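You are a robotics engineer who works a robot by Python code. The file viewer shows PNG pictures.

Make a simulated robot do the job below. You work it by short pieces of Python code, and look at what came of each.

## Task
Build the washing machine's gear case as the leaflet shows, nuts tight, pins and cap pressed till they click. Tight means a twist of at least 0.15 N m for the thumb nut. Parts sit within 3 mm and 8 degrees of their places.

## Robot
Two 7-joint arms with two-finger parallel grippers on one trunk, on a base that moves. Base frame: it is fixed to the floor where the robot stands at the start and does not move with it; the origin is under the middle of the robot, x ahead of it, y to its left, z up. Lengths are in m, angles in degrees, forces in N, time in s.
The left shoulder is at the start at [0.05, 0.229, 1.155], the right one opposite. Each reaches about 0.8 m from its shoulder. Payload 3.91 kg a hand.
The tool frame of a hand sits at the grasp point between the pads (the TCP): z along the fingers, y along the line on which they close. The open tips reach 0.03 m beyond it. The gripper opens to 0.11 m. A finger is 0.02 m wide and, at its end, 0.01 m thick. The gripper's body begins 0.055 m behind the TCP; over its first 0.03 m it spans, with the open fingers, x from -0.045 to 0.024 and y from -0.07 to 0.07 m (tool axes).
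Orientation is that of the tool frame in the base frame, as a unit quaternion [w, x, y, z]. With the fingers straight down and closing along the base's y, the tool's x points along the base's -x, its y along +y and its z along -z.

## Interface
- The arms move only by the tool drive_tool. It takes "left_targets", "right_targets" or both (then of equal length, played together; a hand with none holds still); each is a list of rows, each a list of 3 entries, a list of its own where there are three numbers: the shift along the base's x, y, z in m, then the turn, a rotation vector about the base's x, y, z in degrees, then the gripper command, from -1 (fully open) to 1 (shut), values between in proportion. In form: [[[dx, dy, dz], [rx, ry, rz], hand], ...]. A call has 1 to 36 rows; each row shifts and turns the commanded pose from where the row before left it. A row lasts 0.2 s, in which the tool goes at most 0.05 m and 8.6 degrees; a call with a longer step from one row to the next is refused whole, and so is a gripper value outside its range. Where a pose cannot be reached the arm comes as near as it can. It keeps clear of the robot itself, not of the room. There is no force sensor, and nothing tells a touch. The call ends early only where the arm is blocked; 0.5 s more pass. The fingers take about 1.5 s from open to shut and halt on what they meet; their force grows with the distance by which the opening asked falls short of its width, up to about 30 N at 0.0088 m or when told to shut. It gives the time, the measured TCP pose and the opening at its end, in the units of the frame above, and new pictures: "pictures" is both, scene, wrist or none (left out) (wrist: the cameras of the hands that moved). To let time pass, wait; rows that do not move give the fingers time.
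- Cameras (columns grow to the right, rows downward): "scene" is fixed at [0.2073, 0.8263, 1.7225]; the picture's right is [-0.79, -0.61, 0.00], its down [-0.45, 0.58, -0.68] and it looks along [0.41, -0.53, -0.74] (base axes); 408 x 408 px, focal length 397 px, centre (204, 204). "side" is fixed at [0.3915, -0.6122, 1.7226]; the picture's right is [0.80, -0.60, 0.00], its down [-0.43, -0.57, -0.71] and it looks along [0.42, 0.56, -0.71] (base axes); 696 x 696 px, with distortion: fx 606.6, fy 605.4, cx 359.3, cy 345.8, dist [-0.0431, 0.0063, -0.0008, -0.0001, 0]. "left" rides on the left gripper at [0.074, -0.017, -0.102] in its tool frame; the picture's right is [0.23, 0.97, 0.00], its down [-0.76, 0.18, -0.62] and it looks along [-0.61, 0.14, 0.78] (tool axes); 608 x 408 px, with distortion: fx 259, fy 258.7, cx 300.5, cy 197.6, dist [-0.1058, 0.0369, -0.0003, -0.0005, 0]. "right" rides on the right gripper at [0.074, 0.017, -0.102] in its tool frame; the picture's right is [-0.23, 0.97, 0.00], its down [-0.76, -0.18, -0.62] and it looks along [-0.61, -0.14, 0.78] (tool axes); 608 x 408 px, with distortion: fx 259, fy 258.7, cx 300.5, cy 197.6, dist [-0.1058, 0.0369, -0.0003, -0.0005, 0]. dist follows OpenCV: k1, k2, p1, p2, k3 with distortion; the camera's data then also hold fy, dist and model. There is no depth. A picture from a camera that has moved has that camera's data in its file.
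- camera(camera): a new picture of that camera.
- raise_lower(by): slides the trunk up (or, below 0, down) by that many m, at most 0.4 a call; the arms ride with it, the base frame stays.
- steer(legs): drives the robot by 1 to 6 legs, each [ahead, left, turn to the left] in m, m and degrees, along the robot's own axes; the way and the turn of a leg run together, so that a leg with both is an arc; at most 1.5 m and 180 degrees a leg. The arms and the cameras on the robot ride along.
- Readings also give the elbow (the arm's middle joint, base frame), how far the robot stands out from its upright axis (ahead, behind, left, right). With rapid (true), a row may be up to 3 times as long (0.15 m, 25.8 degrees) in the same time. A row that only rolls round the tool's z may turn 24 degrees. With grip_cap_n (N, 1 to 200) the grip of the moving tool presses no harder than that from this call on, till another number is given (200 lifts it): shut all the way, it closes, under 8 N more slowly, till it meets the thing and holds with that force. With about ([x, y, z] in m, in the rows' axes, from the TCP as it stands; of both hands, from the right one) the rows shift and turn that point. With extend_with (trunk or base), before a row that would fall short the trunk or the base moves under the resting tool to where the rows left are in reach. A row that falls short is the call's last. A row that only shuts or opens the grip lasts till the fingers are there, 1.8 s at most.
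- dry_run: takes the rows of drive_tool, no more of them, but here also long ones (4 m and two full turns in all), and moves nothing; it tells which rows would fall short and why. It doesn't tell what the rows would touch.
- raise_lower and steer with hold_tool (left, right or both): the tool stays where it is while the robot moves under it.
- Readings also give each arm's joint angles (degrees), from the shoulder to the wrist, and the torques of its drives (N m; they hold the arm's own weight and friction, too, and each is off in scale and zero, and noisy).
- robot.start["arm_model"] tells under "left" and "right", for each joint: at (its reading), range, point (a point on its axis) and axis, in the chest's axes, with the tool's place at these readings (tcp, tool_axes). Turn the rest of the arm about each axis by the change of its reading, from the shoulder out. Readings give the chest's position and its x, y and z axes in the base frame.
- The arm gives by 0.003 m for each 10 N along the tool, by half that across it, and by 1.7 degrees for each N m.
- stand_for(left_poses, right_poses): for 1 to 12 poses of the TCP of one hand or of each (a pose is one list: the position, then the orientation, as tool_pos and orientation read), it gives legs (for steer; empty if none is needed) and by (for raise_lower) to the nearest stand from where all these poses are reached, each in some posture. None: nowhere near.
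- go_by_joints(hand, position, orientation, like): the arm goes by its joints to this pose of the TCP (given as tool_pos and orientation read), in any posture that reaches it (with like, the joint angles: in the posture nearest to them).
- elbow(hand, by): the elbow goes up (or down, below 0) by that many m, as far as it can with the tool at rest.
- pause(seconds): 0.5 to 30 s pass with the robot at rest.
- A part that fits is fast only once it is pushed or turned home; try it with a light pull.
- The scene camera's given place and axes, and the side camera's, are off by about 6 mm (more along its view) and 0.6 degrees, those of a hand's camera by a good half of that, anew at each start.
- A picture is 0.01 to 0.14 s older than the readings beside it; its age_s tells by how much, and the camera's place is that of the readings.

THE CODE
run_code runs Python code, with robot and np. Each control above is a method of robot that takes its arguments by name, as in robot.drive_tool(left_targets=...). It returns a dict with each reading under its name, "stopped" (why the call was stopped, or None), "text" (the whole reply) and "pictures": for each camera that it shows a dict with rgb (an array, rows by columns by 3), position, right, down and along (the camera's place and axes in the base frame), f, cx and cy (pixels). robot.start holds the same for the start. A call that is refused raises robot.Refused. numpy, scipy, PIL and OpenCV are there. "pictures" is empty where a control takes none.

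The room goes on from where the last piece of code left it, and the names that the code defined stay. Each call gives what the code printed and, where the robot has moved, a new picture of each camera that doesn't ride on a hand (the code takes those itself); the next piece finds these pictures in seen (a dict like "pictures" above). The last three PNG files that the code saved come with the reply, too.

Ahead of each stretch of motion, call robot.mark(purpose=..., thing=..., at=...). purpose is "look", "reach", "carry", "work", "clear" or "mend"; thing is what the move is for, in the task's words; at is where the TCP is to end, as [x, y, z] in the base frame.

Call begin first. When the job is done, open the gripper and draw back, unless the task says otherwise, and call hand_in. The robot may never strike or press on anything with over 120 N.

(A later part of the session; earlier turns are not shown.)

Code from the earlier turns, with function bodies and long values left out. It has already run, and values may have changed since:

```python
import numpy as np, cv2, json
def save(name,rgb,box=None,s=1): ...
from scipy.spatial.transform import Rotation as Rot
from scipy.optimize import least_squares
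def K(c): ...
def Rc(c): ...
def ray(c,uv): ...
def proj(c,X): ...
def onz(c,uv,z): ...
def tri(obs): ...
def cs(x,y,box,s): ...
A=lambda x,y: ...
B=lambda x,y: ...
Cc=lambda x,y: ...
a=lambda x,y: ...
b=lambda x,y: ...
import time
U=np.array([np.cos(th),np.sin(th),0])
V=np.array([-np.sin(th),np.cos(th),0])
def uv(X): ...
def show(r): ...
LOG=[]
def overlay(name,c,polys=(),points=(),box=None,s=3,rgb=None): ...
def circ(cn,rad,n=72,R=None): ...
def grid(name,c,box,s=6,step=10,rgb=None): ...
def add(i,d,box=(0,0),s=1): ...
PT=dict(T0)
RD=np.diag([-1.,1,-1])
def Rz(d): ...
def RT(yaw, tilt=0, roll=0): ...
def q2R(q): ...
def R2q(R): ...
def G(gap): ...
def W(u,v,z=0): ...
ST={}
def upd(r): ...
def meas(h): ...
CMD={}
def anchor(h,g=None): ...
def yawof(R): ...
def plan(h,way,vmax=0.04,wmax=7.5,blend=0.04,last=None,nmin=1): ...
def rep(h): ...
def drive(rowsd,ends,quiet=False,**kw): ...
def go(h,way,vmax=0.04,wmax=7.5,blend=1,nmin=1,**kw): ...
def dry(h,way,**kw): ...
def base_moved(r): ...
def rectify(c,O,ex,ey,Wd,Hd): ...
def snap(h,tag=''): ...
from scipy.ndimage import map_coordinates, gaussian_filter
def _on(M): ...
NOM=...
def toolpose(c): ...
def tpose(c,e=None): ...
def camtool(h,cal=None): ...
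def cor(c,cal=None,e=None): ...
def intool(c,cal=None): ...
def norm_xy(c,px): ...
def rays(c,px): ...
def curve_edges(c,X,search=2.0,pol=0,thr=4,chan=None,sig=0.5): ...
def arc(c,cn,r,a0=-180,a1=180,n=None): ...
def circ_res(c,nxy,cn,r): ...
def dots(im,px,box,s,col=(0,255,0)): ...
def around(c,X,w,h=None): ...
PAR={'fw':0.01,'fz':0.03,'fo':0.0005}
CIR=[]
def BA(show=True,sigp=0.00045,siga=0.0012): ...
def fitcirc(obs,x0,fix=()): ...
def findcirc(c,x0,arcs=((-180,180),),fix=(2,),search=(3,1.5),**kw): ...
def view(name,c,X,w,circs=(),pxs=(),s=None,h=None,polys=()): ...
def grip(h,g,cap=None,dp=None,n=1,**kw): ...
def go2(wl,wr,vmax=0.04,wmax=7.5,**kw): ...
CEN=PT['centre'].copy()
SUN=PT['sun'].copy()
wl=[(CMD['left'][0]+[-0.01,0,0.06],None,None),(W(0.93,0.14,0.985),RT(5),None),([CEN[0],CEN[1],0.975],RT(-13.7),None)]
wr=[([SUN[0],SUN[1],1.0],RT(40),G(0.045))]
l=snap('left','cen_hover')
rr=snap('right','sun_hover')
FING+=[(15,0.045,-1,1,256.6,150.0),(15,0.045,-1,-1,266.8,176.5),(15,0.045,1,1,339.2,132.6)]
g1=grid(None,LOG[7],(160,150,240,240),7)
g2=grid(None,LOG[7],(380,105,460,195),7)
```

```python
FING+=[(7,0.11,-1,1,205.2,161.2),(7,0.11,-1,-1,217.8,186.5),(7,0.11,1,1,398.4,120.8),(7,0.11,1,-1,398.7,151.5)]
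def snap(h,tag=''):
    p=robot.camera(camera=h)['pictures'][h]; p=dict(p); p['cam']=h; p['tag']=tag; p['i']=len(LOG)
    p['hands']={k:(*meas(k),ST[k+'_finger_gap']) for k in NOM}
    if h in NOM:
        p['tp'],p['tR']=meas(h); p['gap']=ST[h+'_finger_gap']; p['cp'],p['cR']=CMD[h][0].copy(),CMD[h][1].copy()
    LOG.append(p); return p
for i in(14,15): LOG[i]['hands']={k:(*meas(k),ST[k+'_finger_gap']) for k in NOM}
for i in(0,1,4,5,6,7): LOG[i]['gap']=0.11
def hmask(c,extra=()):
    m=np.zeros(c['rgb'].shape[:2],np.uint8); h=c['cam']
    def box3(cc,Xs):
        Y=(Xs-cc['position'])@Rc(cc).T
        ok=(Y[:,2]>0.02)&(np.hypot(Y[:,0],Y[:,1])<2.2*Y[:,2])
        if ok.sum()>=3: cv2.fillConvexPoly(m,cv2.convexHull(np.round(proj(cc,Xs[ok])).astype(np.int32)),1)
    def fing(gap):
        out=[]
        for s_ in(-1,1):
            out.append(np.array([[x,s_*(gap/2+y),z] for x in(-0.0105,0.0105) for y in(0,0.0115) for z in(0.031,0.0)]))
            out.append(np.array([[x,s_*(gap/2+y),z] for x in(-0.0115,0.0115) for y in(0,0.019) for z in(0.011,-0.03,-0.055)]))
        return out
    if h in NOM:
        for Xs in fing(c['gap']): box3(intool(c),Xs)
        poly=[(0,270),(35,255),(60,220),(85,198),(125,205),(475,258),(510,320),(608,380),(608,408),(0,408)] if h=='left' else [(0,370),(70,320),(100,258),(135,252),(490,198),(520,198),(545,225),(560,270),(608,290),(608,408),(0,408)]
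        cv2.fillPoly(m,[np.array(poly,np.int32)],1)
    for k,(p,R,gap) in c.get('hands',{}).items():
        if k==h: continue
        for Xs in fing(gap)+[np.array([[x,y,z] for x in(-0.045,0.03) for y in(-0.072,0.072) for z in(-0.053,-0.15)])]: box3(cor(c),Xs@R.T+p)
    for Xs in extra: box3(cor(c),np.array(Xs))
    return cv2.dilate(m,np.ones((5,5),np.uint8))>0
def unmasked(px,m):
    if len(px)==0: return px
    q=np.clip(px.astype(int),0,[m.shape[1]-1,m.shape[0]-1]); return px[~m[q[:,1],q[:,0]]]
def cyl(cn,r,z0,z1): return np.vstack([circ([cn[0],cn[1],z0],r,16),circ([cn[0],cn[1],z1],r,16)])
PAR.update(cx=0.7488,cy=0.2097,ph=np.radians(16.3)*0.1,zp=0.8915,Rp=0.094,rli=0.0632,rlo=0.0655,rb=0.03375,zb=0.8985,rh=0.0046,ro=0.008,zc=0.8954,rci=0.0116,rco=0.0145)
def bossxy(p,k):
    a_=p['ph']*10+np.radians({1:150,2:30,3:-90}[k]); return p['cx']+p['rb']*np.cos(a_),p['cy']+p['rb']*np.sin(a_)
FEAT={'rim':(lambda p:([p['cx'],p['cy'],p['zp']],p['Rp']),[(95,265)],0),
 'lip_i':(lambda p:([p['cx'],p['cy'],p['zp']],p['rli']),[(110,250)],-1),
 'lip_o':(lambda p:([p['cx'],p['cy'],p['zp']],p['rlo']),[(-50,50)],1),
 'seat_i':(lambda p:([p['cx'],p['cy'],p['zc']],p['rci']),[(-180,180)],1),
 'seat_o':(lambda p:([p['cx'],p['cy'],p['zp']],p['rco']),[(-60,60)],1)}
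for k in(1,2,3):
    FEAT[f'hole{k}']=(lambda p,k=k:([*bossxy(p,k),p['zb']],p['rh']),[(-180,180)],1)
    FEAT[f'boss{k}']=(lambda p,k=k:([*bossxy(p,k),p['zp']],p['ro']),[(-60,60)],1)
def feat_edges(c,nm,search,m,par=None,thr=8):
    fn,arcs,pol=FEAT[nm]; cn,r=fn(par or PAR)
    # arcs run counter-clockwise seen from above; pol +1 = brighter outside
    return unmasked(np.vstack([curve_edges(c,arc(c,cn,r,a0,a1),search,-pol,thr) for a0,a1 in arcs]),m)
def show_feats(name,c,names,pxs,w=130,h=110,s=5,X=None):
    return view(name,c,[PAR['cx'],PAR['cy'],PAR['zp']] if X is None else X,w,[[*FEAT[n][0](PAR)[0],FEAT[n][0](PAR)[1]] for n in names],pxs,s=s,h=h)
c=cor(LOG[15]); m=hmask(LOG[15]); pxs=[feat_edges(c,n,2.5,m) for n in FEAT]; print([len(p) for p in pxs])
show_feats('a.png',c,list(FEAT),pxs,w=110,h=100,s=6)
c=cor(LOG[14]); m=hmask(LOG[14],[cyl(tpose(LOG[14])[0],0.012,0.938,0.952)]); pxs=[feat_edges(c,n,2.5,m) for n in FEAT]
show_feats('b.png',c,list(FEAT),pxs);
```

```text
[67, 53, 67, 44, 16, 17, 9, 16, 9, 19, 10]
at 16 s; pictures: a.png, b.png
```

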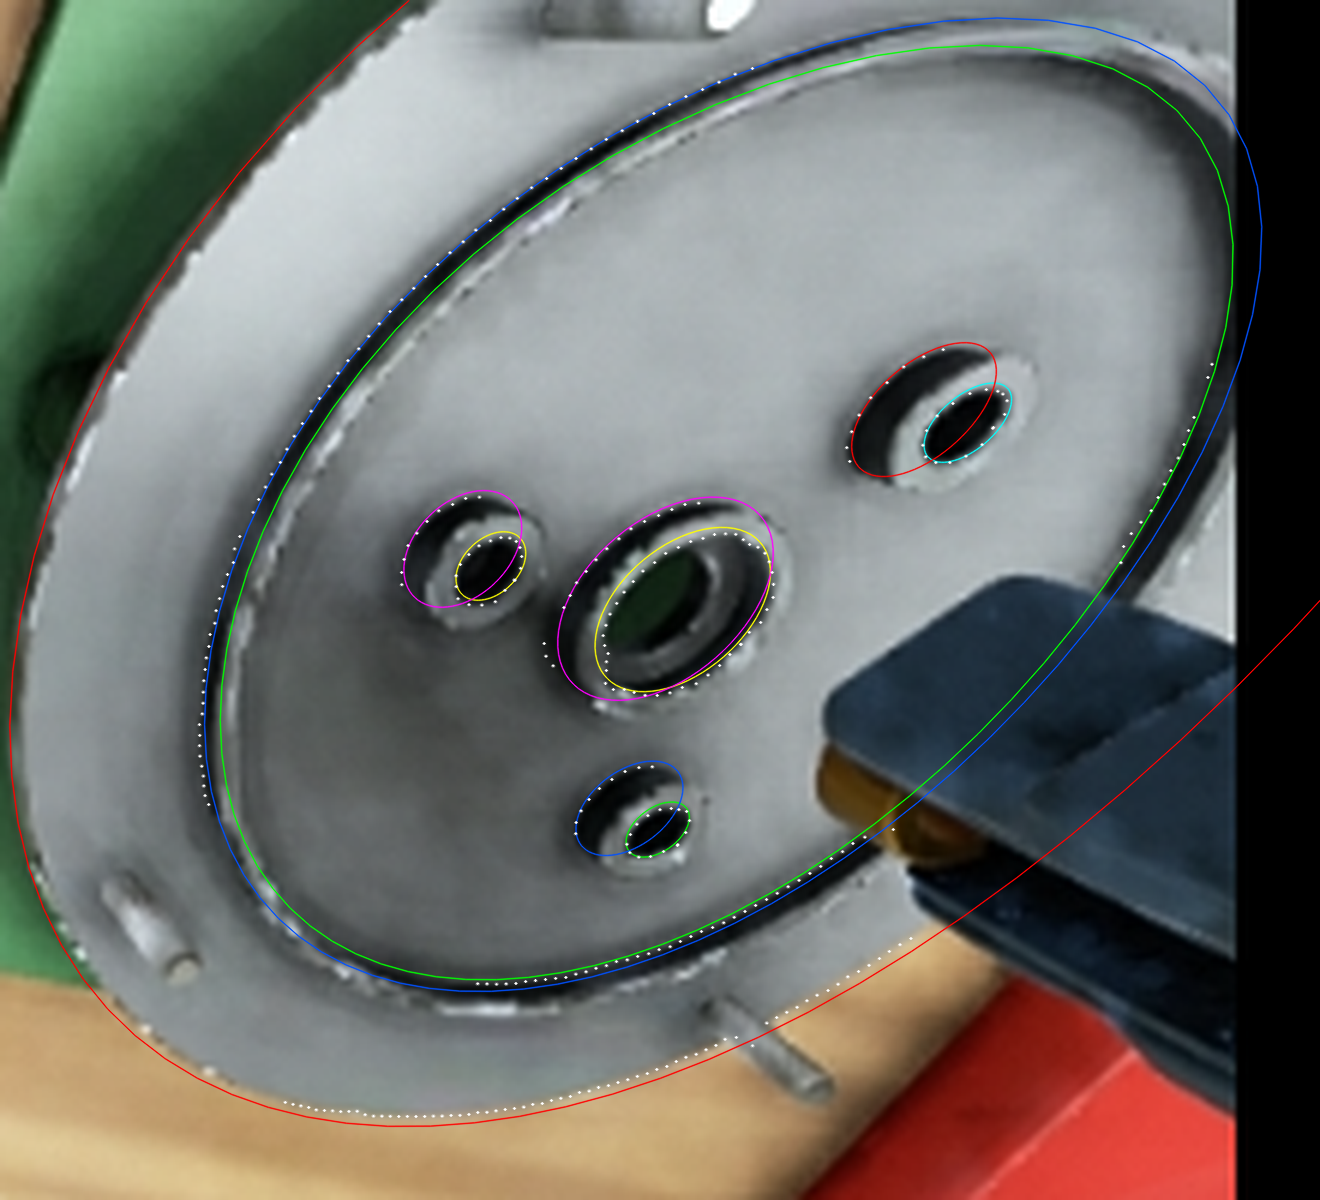

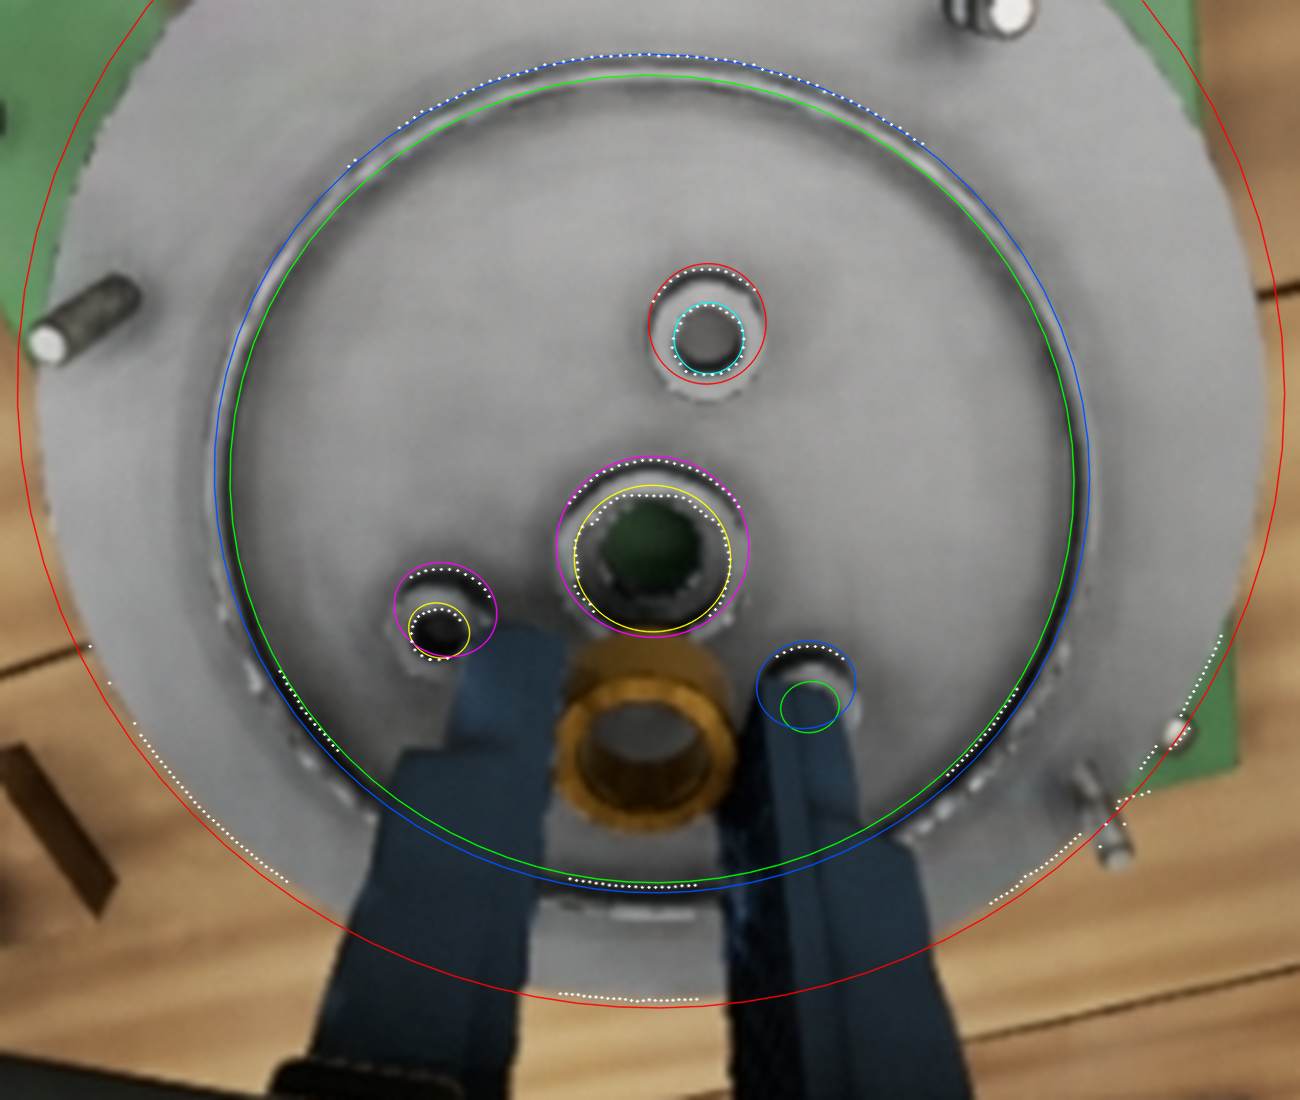

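```python
PAR.update(Rp=0.0918,rci=0.0112,rh=0.0044,zp=0.892)
FEAT['rim']=(FEAT['rim'][0],[(70,290)],0)
EXTRA={14:[cyl(tpose(LOG[14])[0],0.012,0.938,0.952)],15:[cyl(tpose(LOG[14])[0],0.012,0.938,0.952)]}
def addfeats(i,names,search=2.0):
    global CIR
    c=cor(LOG[i]); m=hmask(LOG[i],EXTRA.get(i,())); CIR=[o for o in CIR if not(o[0]==i and o[3] in names)]
    for n in names:
        px=feat_edges(c,n,search,m)
        if len(px)>=5:
            cn,r=FEAT[n][0](PAR); e=circ_res(c,norm_xy(c,px),np.array(cn),r); px=px[np.abs(e-np.median(e))<max(0.7,search/2)]
            if len(px)>=5: CIR.append((i,FEAT[n][0],px,n))
PLATE=list(FEAT)
for it in range(2):
    for i in(4,5,6,14,15): addfeats(i,PLATE if i>6 else ['rim','seat_i','hole1','hole2','hole3'],2.0 if it==0 else 1.3)
    t0=time.time(); BA(show=it==1); print(time.time()-t0)
for i in(14,15): print(LOG[i]['e']*1000, (tpose(LOG[i])[0]-LOG[i]['cp'])*1000,Rot.from_matrix(tpose(LOG[i])[1]@LOG[i]['cR'].T).as_rotvec(degrees=True))
ct=intool(LOG[14]); 
def fitcirc_tool(c,x0,arcs=((-180,180),),search=(3,1.5),fix=(2,),**kw):
    """circle square to the tool's z, in a tool frame turned z-up (x,y,z)->(-x,y,-z)"""
    cc=upcam(c); return findcirc(cc,x0,arcs,fix,search,**kw)
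def upcam(c):
    o=intool(c); o['position']=RD@o['position']; o['right'],o['down'],o['along']=Rc(o)@RD; return o
for i in(13,14):
    x,e,px=fitcirc_tool(LOG[i],[0.0009,0,-0.0251,0.0075]); print(i,x*1000,e)
p,R=tpose(LOG[13]); print(p)
```

```text
left [ 2.93 -2.16 -1.47] [ 0.36 -0.18 -0.04] sd [0.21 0.29 0.61] [0.07 0.06 0.06]
right [-1.67  0.32  1.19] [ 0.4  -0.48  0.03] sd [0.2  0.28 0.61] [0.06 0.06 0.05]
26.178813695907593
left [ 2.93 -2.13 -1.47] [ 0.35 -0.19 -0.04] sd [0.21 0.29 0.61] [0.07 0.06 0.06]
right [-1.69  0.3   1.17] [ 0.41 -0.49  0.03] sd [0.2  0.27 0.61] [0.06 0.06 0.05]
{'fw': '9.64±0.08', 'fz': '29.69±0.30', 'fo': '0.93±0.16', 'cx': '749.36±0.36', 'cy': '209.86±0.26', 'ph': '28.95±0.13', 'zp': '891.92±0.69', 'Rp': '91.17±0.13', 'rli': '63.29±0.13', 'rlo': '66.01±0.10', 'rb': '33.82±0.05', 'zb': '898.89±0.68', 'rh': '4.40±0.02', 'ro': '7.90±0.06', 'zc': '896.86±0.68', 'rci': '11.41±0.04', 'rco': '14.52±0.08'}
[(0, 'pts', 0.41), (1, 'pts', 0.51), (2, 'pts', 0.3), (3, 'pts', 0.26), (4, 'pts', 0.23), (4, 'rim', 0.24), (4, 'seat_i', 0.19), (4, 'hole1', 0.3), (4, 'hole2', 0.46), (4, 'hole3', 0.35), (5, 'pts', 0.26), (5, 'rim', 0.24), (5, 'seat_i', 0.36), (5, 'hole1', 0.12), (5, 'hole2', 0.28), (5, 'hole3', 0.18), (6, 'pts', 0.36), (6, 'rim', 0.24), (6, 'seat_i', 0.31), (6, 'hole1', 0.28), (6, 'hole2', 0.21), (6, 'hole3', 0.14), (7, 'pts', 0.26), (8, 'pts', 0.05), (14, 'pts', 0.28), (14, 'rim', 0.27), (14, 'lip_i', 0.11), (14, 'lip_o', 0.25), (14, 'seat_i', 0.33), (14, 'seat_o', 0.14), (14, 'hole1', 0.41), (14, 'boss1', 0.25), (14, 'boss2', 0.2), (14, 'hole3', 0.27), (14, 'boss3', 0.09), (15, 'pts', 0.29), (15, 'rim', 0.27), (15, 'lip_i', 0.2), (15, 'lip_o', 0.19), (15, 'seat_i', 0.34), (15, 'seat_o', 0.12), (15, 'hole1', 0.2), (15, 'boss1', 0.19), (15, 'hole2',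 0.32), (15, 'boss2', 0.11), (15, 'hole3', 0.25), (15, 'boss3', 0.15), ('left', 'fing', 0.32), ('right', 'fing', 0.25)]
24.12250018119812
[ 0.0925  0.0606 -0.1841  0.8152 -0.1837  0.2364] [-0.6714 -0.0202 -0.4668] [0.0678 0.1898 0.0907]
[-0.2463 -0.3236 -0.6257  0.5562  0.3732 -0.8696] [ 2.3276 -0.0222  1.1724] [-0.0601 -0.0216 -0.0226]
13 [  0.959   -0.049  -25.1      7.5182] 0.2534920679276973
14 [  1.252    0.1674 -25.1      7.8902] 0.21094346493138563
[0.9522 0.4641 0.8761]
at 16 s; pictures: none, as the robot has not moved
```

```python
def rings(cn,rs,zs): return [[cn[0],cn[1],z,r] for r,z in zip(rs,zs)]
ims=[]
for i in(13,14):
    u_=upcam(LOG[i]); ims.append(view(None,u_,[0.001,0,-0.028],30,rings([0.001,0],[0.0075,0.011,0.011],[-0.0251,-0.0256,-0.0361]),s=11))
save('a.png',np.hstack(ims))
def locate(c,names,sp=0.0007,sa=0.0012,extra=(),ret=False):
    """refine this picture's tool pose from the assembly's circles"""
    m=hmask(c,extra); e=c.get('e',np.zeros(6)).copy()
    for sr in(2.5,1.4):
        cc=cor(c,e=e); D=[]
        for n in names:
            px=feat_edges(cc,n,sr,m)
            if len(px)>=5: D.append((n,px,norm_xy(c,px),min(1,np.sqrt(12/len(px)))))
        def f(e):
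            cc=cor(c,e=e); o=np.concatenate([circ_res(cc,nx,np.array(FEAT[n][0](PAR)[0]),FEAT[n][0](PAR)[1])/0.3*w for n,px,nx,w in D])
            return np.concatenate([np.sign(o)*np.sqrt(2*(np.sqrt(1+o**2)-1)),e[:3]/sp,e[3:]/sa])
        s=least_squares(f,e,x_scale=0.001); e=s.x
    c['e']=e; p,R=tpose(c); cc=cor(c)
    print('locate e',(e[:3]*1000).round(2),np.degrees(e[3:]).round(2),'pose-cmd',((p-c['cp'])*1000).round(2),[(n,len(px),round(float(np.median(circ_res(cc,nx,np.array(FEAT[n][0](PAR)[0]),FEAT[n][0](PAR)[1]))),2)) for n,px,nx,w in D])
    return (p,R,[d[1] for d in D]) if ret else (p,R)
p,R=locate(LOG[14],PLATE,extra=EXTRA[14])
```

```text
locate e [ 0.09  0.18 -0.19] [-0.03 -0.02  0.01] pose-cmd [-0.68  0.1  -0.48] [('rim', 189, -0.1), ('lip_i', 50, -0.0), ('lip_o', 72, 0.06), ('seat_i', 44, -0.02), ('seat_o', 26, 0.06), ('hole1', 25, 0.28), ('boss1', 14, -0.03), ('boss2', 10, -0.16), ('hole3', 16, -0.13), ('boss3', 11, -0.05)]
at 16 s; pictures: a.png
```

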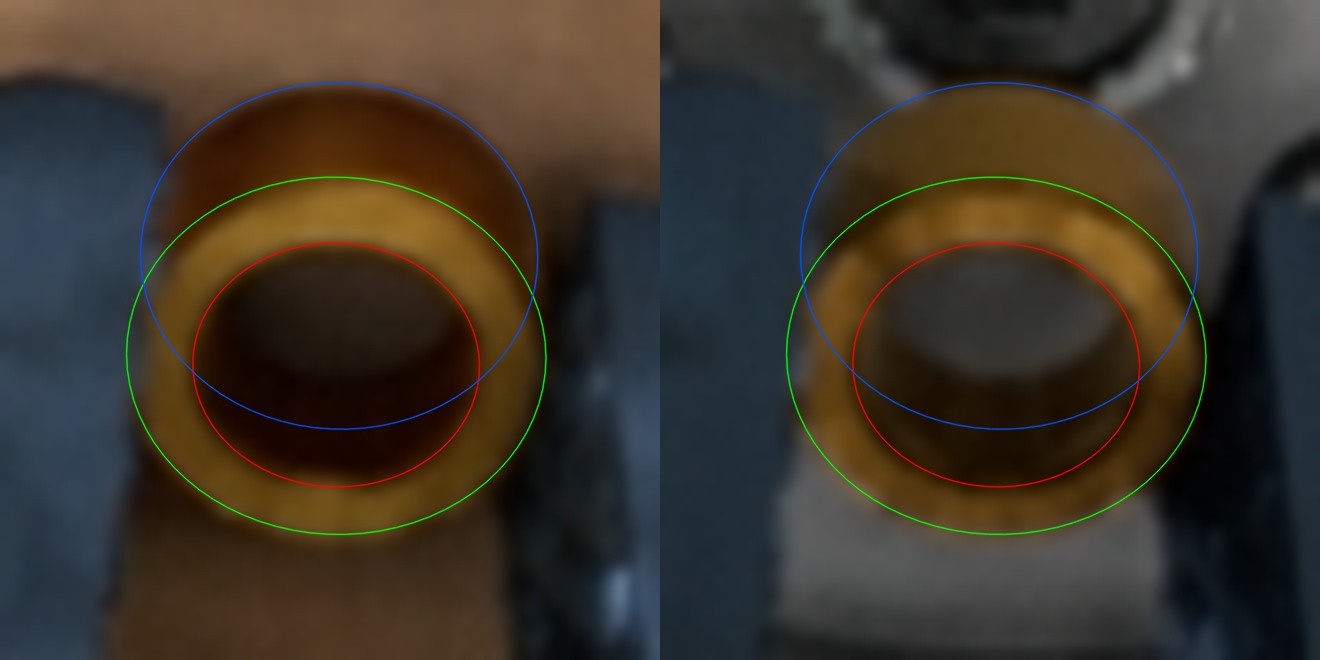

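```python
def held(p,R,o): return p+R@RD@np.array(o,float)     # o in the z-up tool frame
ims=[]
for zt in(-0.0236,-0.0251,-0.0266):
    x,e,px=fitcirc_tool(LOG[13],[0.001,0,zt,0.0075]); t=held(p,R,x[:3]); print(x*1000)
    ims.append(view(None,cor(LOG[15]),t,22,rings(t,[0.0105,0.011,0.011],[t[2],t[2]-0.0006,t[2]-0.0114]),s=11))
save('a.png',np.hstack(ims))
# table height from the plank seam, seen from far and near
def seam(c,u0,v0,v1,z=0.839):
    X=np.array([W(u0,v,z) for v in np.linspace(v0,v1,40)]); m=hmask(c); cc=cor(c)
    q=proj(cc,X); t=np.gradient(q,axis=0); t/=np.linalg.norm(t,axis=1)[:,None]; n=np.c_[t[:,1],-t[:,0]]
    im=gaussian_filter(c['rgb'].astype(float).mean(2),0.6); s=np.arange(-5,5.01,0.1); out=[]
    for a_,b_ in zip(q,n):
        if not(6<a_[0]<im.shape[1]-6 and 6<a_[1]<im.shape[0]-6) or m[int(a_[1]),int(a_[0])]: continue
        xy=a_+s[:,None]*b_-0.5; pr=map_coordinates(im,[xy[:,1],xy[:,0]],order=3); j=np.argmin(pr)
        if 5<j<len(s)-5 and np.median(pr)-pr[j]>20: out.append(a_+b_*s[j])
    return np.array(out).reshape(-1,2)
D=[(i,seam(LOG[i],0.7765,-0.45,-0.12)) for i in(4,5,6,7,14,15,2,3)]+[(i,seam(LOG[i],0.7765,0.1,0.28)) for i in(4,6,14,2,3)]
D=[(cor(LOG[i]),px) for i,px in D if len(px)>3]; print([(c['i'] if 'i' in c else c['cam'],len(px)) for c,px in D])
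def f(x):
    out=[]
    for c,px in D:
        v=rays(c,px); s=(x[2]-c['position'][2])/v[:,2]; X=c['position']+v*s[:,None]; out.append((X@U-x[0]-x[1]*(X@V))/s*c['f'])
    return np.concatenate(out)
s=least_squares(f,[0.7765,0,0.839],loss='soft_l1',f_scale=0.3,x_scale=0.001); print(s.x,np.median(np.abs(s.fun)))
```

```text
[  0.037   -0.2277 -23.6      7.4293]
[  0.959   -0.0488 -25.1      7.5184]
[  1.8811   0.1305 -26.6      7.6068]
[(4, 23), (5, 38), ('side', 39), ('scene', 34), (4, 40), (6, 7), ('side', 33), ('scene', 36)]
[ 0.784  -0.0046  0.8364] 0.1559051871096207
at 16 s; pictures: a.png
```

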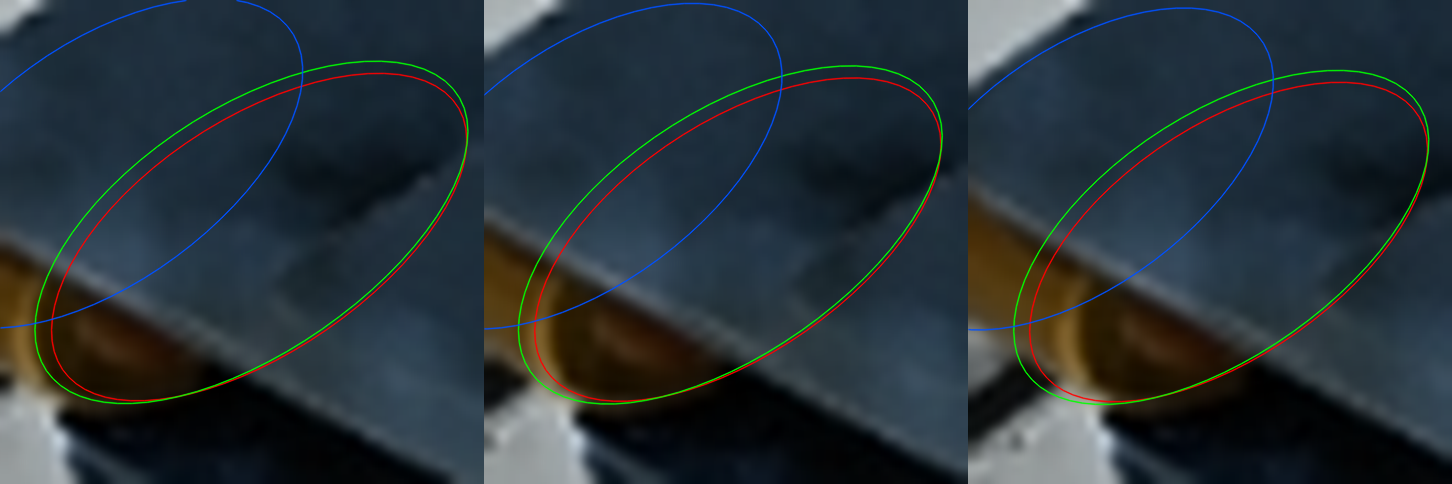

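```python
D=[(i,seam(LOG[i],0.784,-0.45,-0.12)) for i in(4,5,6,7,14,15,2,3)]+[(i,seam(LOG[i],0.783,0.1,0.28)) for i in(4,6,14,2,3)]
D=[(cor(LOG[i]),px) for i,px in D if len(px)>3]
s=least_squares(f,[0.784,0,0.839],loss='soft_l1',f_scale=0.3,x_scale=0.001); print('table',s.x,len(D))
def CE(z): return np.array([PAR['cx'],PAR['cy'],z])
ob=np.array([0.001,0,-0.0365])
d=CE(0.900)-held(p,R,ob); print(d)
go('left',[(CMD['left'][0]+d,None,None)],vmax=0.014)
l=snap('left','cen_low'); p,R=locate(l,PLATE,extra=[cyl(l['tp'],0.013,0.899,0.914)])
print('off',(held(p,R,ob)-CE(0.900))*1000)
rr=snap('right','cen_low'); rr['T']=LOG[15]['T']; rr['e']=LOG[15]['e']
t=held(p,R,ob)
cs_=[[*CE(PAR['zc']),PAR['rci']],[*t+[0,0,0.0006],0.011]]
save('a.png',np.hstack([view(None,cor(l),t,35,cs_,s=9),view(None,cor(rr),t,35,cs_,s=9)]))
```

```text
table [ 0.7834 -0.004   0.838 ] 13
[-0.0002  0.0007 -0.038 ]
left t=17.5 pos [0.7495 0.2097 0.9341] uv [ 0.7782 -0.0091] err_mm [ 0.3 -0.3 -2.9] rot_err [0.14 0.21 0.03] yaw -13.7 gap 0.0204 q [85.0, 44.0, -92.2, 137.2, -96.4, 88.8, -100.3] stop None
locate e [ 0.92  1.17 -0.23] [-0.01  0.04 -0.01] pose-cmd [ 0.57  0.96 -1.94] [('rim', 197, -0.22), ('lip_i', 61, 0.12), ('lip_o', 91, 0.07), ('seat_o', 30, -0.2), ('hole1', 32, 0.23), ('boss1', 18, -0.07)]
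off [ 1.2049  0.8574 -1.4669]
at 17 s; pictures: scene, side, a.png
```

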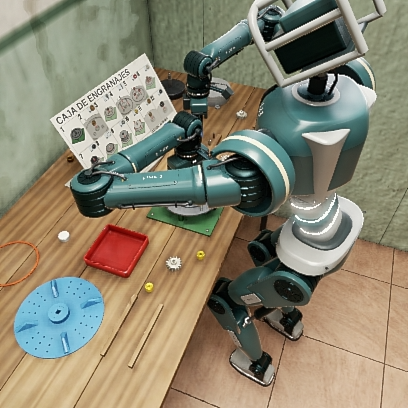

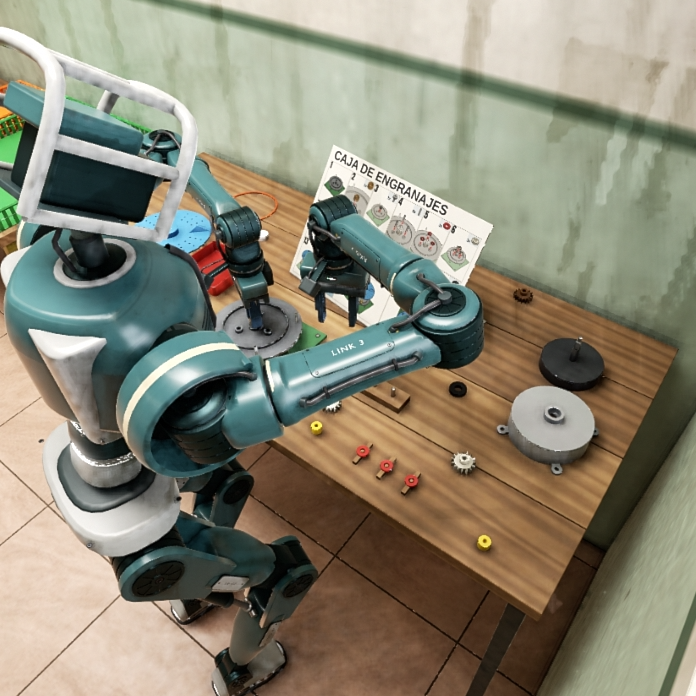

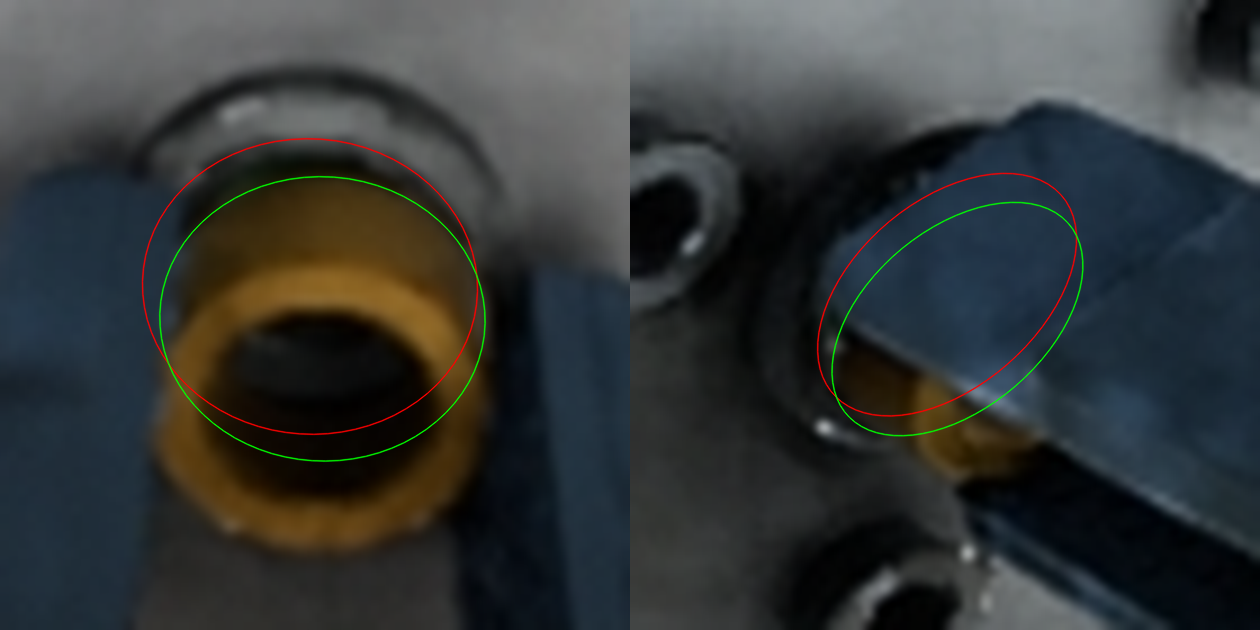

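```python
d=CE(0.8985)-held(p,R,ob); d[2]=0
go('left',[(CMD['left'][0]+d,None,None)],vmax=0.014)
l=snap('left','cen_low2'); p,R=locate(l,PLATE,extra=[cyl(l['tp'],0.013,0.899,0.914)])
print('off',(held(p,R,ob)-CE(0.900))*1000)
t=held(p,R,ob)
cs_=[[*CE(PAR['zc']),PAR['rci']],[*t+[0,0,0.0006],0.011]]
view('a.png',cor(l),t,35,cs_,s=9);
```

```text
left t=18.0 pos [0.7484 0.2115 0.9366] uv [ 0.7777 -0.0071] err_mm [ 0.4  2.4 -0.4] rot_err [0.14 0.21 0.03] yaw -13.7 gap 0.0204 q [85.1, 43.8, -92.0, 137.4, -96.3, 88.9, -99.9] stop None
locate e [ 0.17 -0.32 -0.49] [-0.06  0.04 -0.02] pose-cmd [ 0.51  1.02 -1.13] [('rim', 195, -0.19), ('lip_i', 61, 0.12), ('lip_o', 98, 0.08), ('seat_o', 25, -0.16), ('hole1', 32, 0.18), ('boss1', 18, -0.14)]
off [-0.0426  0.0933 -0.6544]
at 18 s; pictures: scene, side, a.png
```

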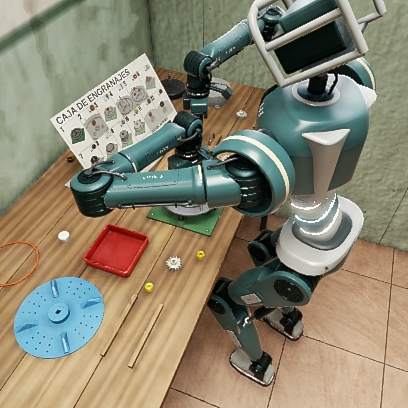

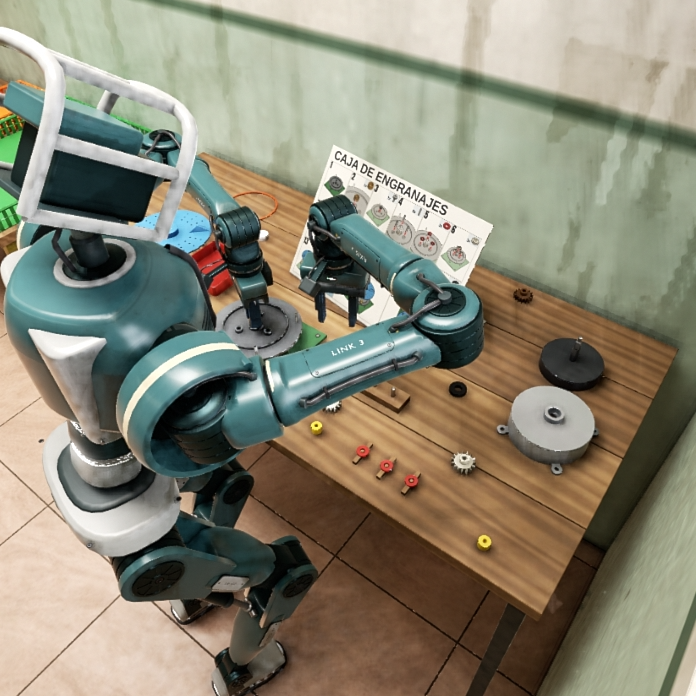

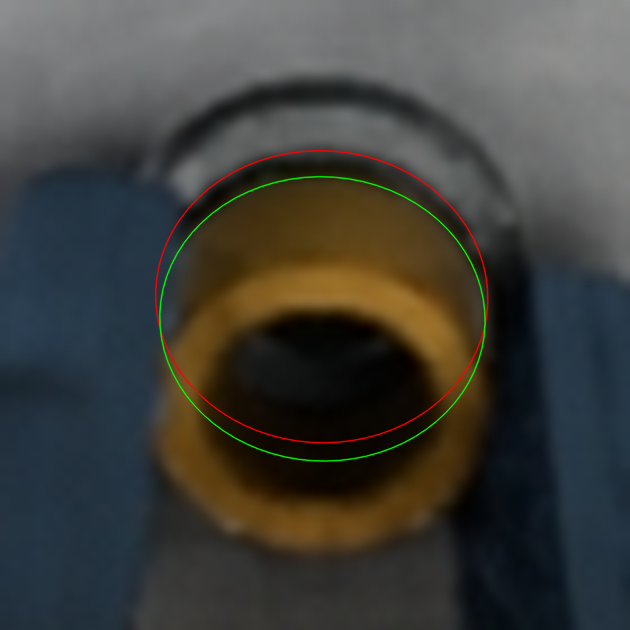

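```python
go('left',[(CMD['left'][0]+[0,0,-0.0078],None,None)],vmax=0.003)
l=snap('left','cen_in'); p,R=locate(l,PLATE,extra=[cyl(l['tp'],0.013,0.892,0.907)])
x,e,px=fitcirc_tool(l,[0.001,0,-0.0251,0.0075]); print(x*1000,e)
print('off',(held(p,R,ob)-CE(0.892))*1000, ST['left_joint torques'])
t=held(p,R,ob)
view('a.png',cor(l),t,35,[[*CE(PAR['zc']),PAR['rci']],[*CE(0.9035),0.0075]],s=12);
```

```text
left t=19.0 pos [0.7467 0.2085 0.93  ] uv [ 0.7752 -0.0095] err_mm [-1.3 -0.6  0.8] rot_err [0.14 0.21 0.03] yaw -13.7 gap 0.0204 q [84.1, 43.7, -92.9, 137.2, -97.8, 88.4, -99.9] stop None
locate e [-0.42  0.02  0.39] [ 0.24 -0.07 -0.03] pose-cmd [-1.52 -0.1   0.27] [('rim', 180, 0.31), ('lip_i', 39, -0.36), ('lip_o', 27, -0.48), ('hole1', 13, -0.2), ('boss1', 5, 1.69)]
[  1.0179   0.0598 -25.1      7.5076] 0.17569507587028943
off [-2.0262 -0.8096  0.9476] [9.7, 0.99, 5.13, 0.63, -0.04, 0.02, 0.02]
at 19 s; pictures: scene, side, a.png
```

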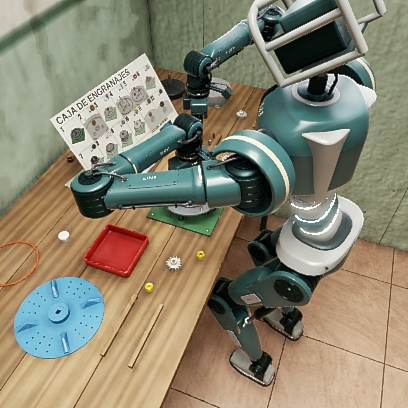

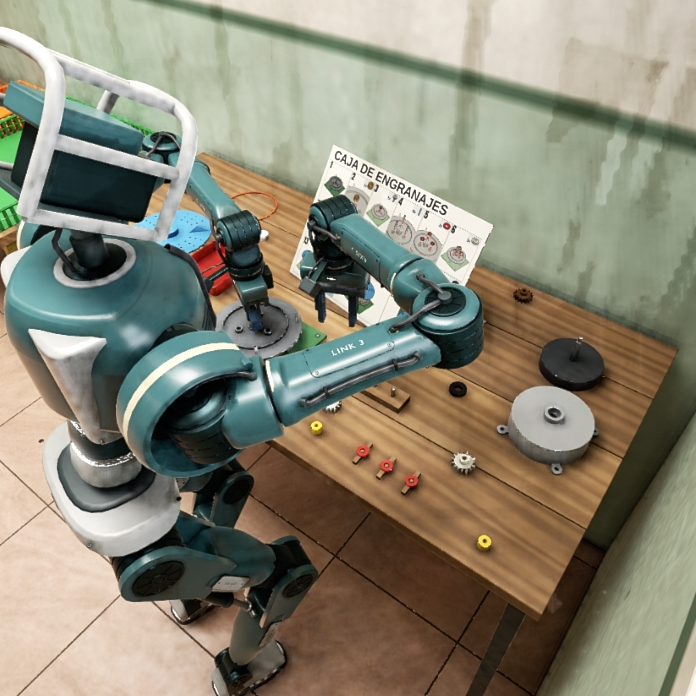

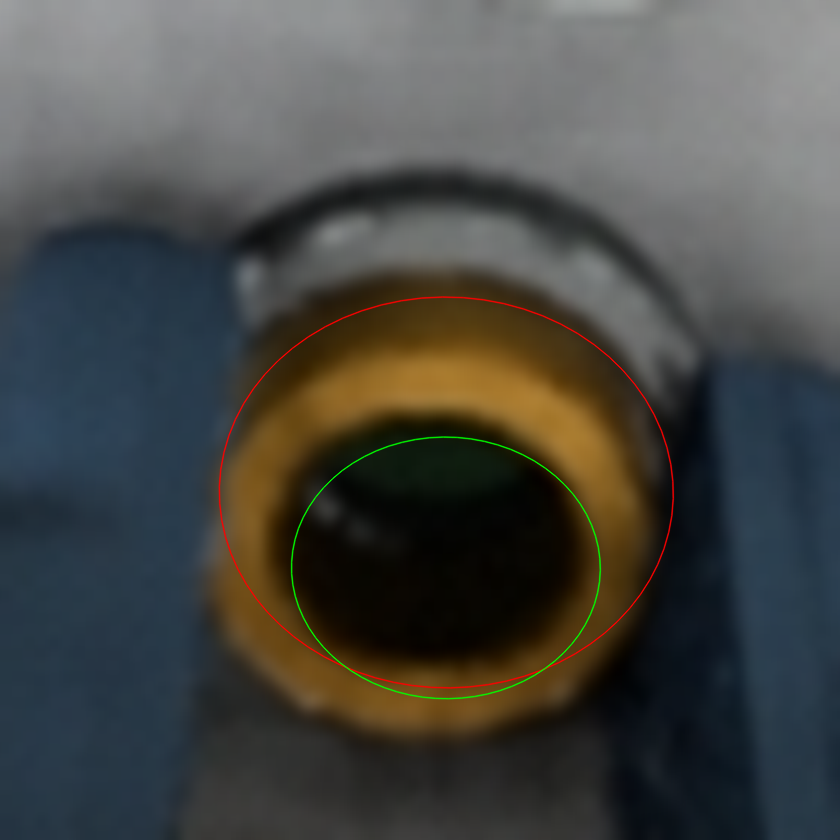

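```python
def gradimg(c):
    im=gaussian_filter(c['rgb'].astype(float),(0.8,0.8,0)); gy,gx=np.gradient(im,axis=(0,1)); return gx,gy
def coarse(c,names,m,rng=0.0036,st=0.0006):
    gx,gy=gradimg(c); cc=cor(c,e=np.zeros(6)); Xs=[];Ns=[];Pl=[]
    for n in names:
        fn,arcs,pol=FEAT[n]; cn,r=fn(PAR)
        for a0,a1 in arcs:
            X=arc(cc,cn,r,a0,a1); q=proj(cc,X); t=np.gradient(q,axis=0); t/=np.linalg.norm(t,axis=1)[:,None]
            ok=(q[:,0]>8)&(q[:,0]<600)&(q[:,1]>8)&(q[:,1]<400); ok[ok]=~m[q[ok,1].astype(int),q[ok,0].astype(int)]
            k=max(1,ok.sum()//40); Xs.append(X[ok][::k]); Ns.append(np.c_[t[:,1],-t[:,0]][ok][::k]); Pl.append(np.full(len(Xs[-1]),-pol))
    X=np.vstack(Xs);N=np.vstack(Ns);Pl=np.concatenate(Pl); best=(-1e9,None); g=np.arange(-rng,rng+1e-9,st)
    for dz in g[::2]:
        for dx in g:
            for dy in g:
                d=np.array([dx,dy,dz]); q=np.round(proj(cc,X-d)-0.5).astype(int); q[:,0]=q[:,0].clip(0,607); q[:,1]=q[:,1].clip(0,407)
                v=gx[q[:,1],q[:,0]]*N[:,:1]+gy[q[:,1],q[:,0]]*N[:,1:]
                sc=np.where(Pl==0,np.linalg.norm(v,axis=1)/1.73,Pl*v.mean(1)).clip(-15,15).mean()*(1-0.01*(d@d)/1e-6/2)
                if sc>best[0]: best=(sc,d)
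    return best[1]
def locate(c,names,sp=0.0009,sa=0.0012,extra=(),ret=False,quiet=False):
    m=hmask(c,extra); e=np.r_[coarse(c,names,m),0,0,0]
    for sr in(2.2,1.6,1.3):
        cc=cor(c,e=e); D=[]
        for n in names:
            px=feat_edges(cc,n,sr,m)
            if len(px)>=5: D.append((n,px,norm_xy(c,px),min(1,np.sqrt(12/len(px)))))
        def f(e):
            cc=cor(c,e=e); o=np.concatenate([circ_res(cc,nx,np.array(FEAT[n][0](PAR)[0]),FEAT[n][0](PAR)[1])/0.3*w for n,px,nx,w in D])
            return np.concatenate([np.sign(o)*np.sqrt(2*(np.sqrt(1+o**2)-1)),e[:3]/sp,e[3:]/sa])
        s=least_squares(f,e,x_scale=0.001); e=s.x
    c['e']=e; p,R=tpose(c); cc=cor(c)
    print('locate',c['i'],'e',(e[:3]*1000).round(1),np.degrees(e[3:]).round(2),'pose-cmd',((p-c['cp'])*1000).round(2),'' if quiet else ' '.join(f"{n}:{len(px)}/{np.median(circ_res(cc,nx,np.array(FEAT[n][0](PAR)[0]),FEAT[n][0](PAR)[1])):.2f}" for n,px,nx,w in D))
    return (p,R,[d[1] for d in D]) if ret else (p,R)
p,R=locate(l,PLATE,extra=[cyl(l['tp'],0.013,0.892,0.907)])
print('off',(held(p,R,ob)-CE(0.892))*1000)
```

```text
locate 19 e [ 1.5  0.8 -0.5] [-0.08  0.01 -0.02] pose-cmd [ 0.4   0.7  -0.59] rim:192/-0.16 lip_i:40/0.15 lip_o:95/-0.03 hole1:34/0.28 boss1:19/-0.13
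off [-0.1569 -0.2197  0.0897]
at 19 s; pictures: none, as the robot has not moved
```

```python
robot.mark(purpose='clear',thing='bushing',at=[float(x) for x in W(0.86,0.16,1.0)])
grip('left',G(0.031))
wl=[(CMD['left'][0]+[0,0,0.035],None,None),(W(0.86,0.16,1.0),RT(-21),G(0.04))]
go('left',wl,vmax=[0.02,0.04])
l=snap('left','watch'); p,R=locate(l,[n for n in PLATE if not n.startswith('seat')])
save('l.png',l['rgb'],None,2)
view('a.png',cor(l),CE(0.9),45,[[*CE(0.9035),0.0075],[*CE(0.9035),0.0105]],s=10)
g1=grid(None,LOG[14],(40,150,200,240),7); g2=grid(None,LOG[6],(40,55,200,125),7); save('b.png',np.vstack([g1,g2]))
```

```text
left t=19.6 pos [0.7466 0.2085 0.9299] uv [ 0.7751 -0.0094] err_mm [-1.4 -0.6  0.7] rot_err [0.14 0.21 0.03] yaw -13.7 gap 0.0307 q [84.1, 43.7, -92.9, 137.2, -97.8, 88.4, -99.9] stop None
left t=21.9 pos [0.7796 0.3947 0.9996] uv [0.859 0.16 ] err_mm [-0.9 -0.2 -0.4] rot_err [-0.36 -0.05  0.02] yaw -21.0 gap 0.0399 q [90.5, 81.9, -83.1, 132.1, -84.7, 95.1, -150.5] stop None
locate 20 e [-0. -0. -0.] [0. 0. 0.] pose-cmd [-0.84  0.1  -0.03] rim:96/-0.06 lip_i:64/-0.06 lip_o:67/-0.32 hole1:17/-0.45 boss1:10/0.02 hole2:17/-0.45 boss2:10/-0.20 hole3:15/-0.54 boss3:6/-0.03
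at 22 s; pictures: scene, side, l.png, a.png, b.png
```

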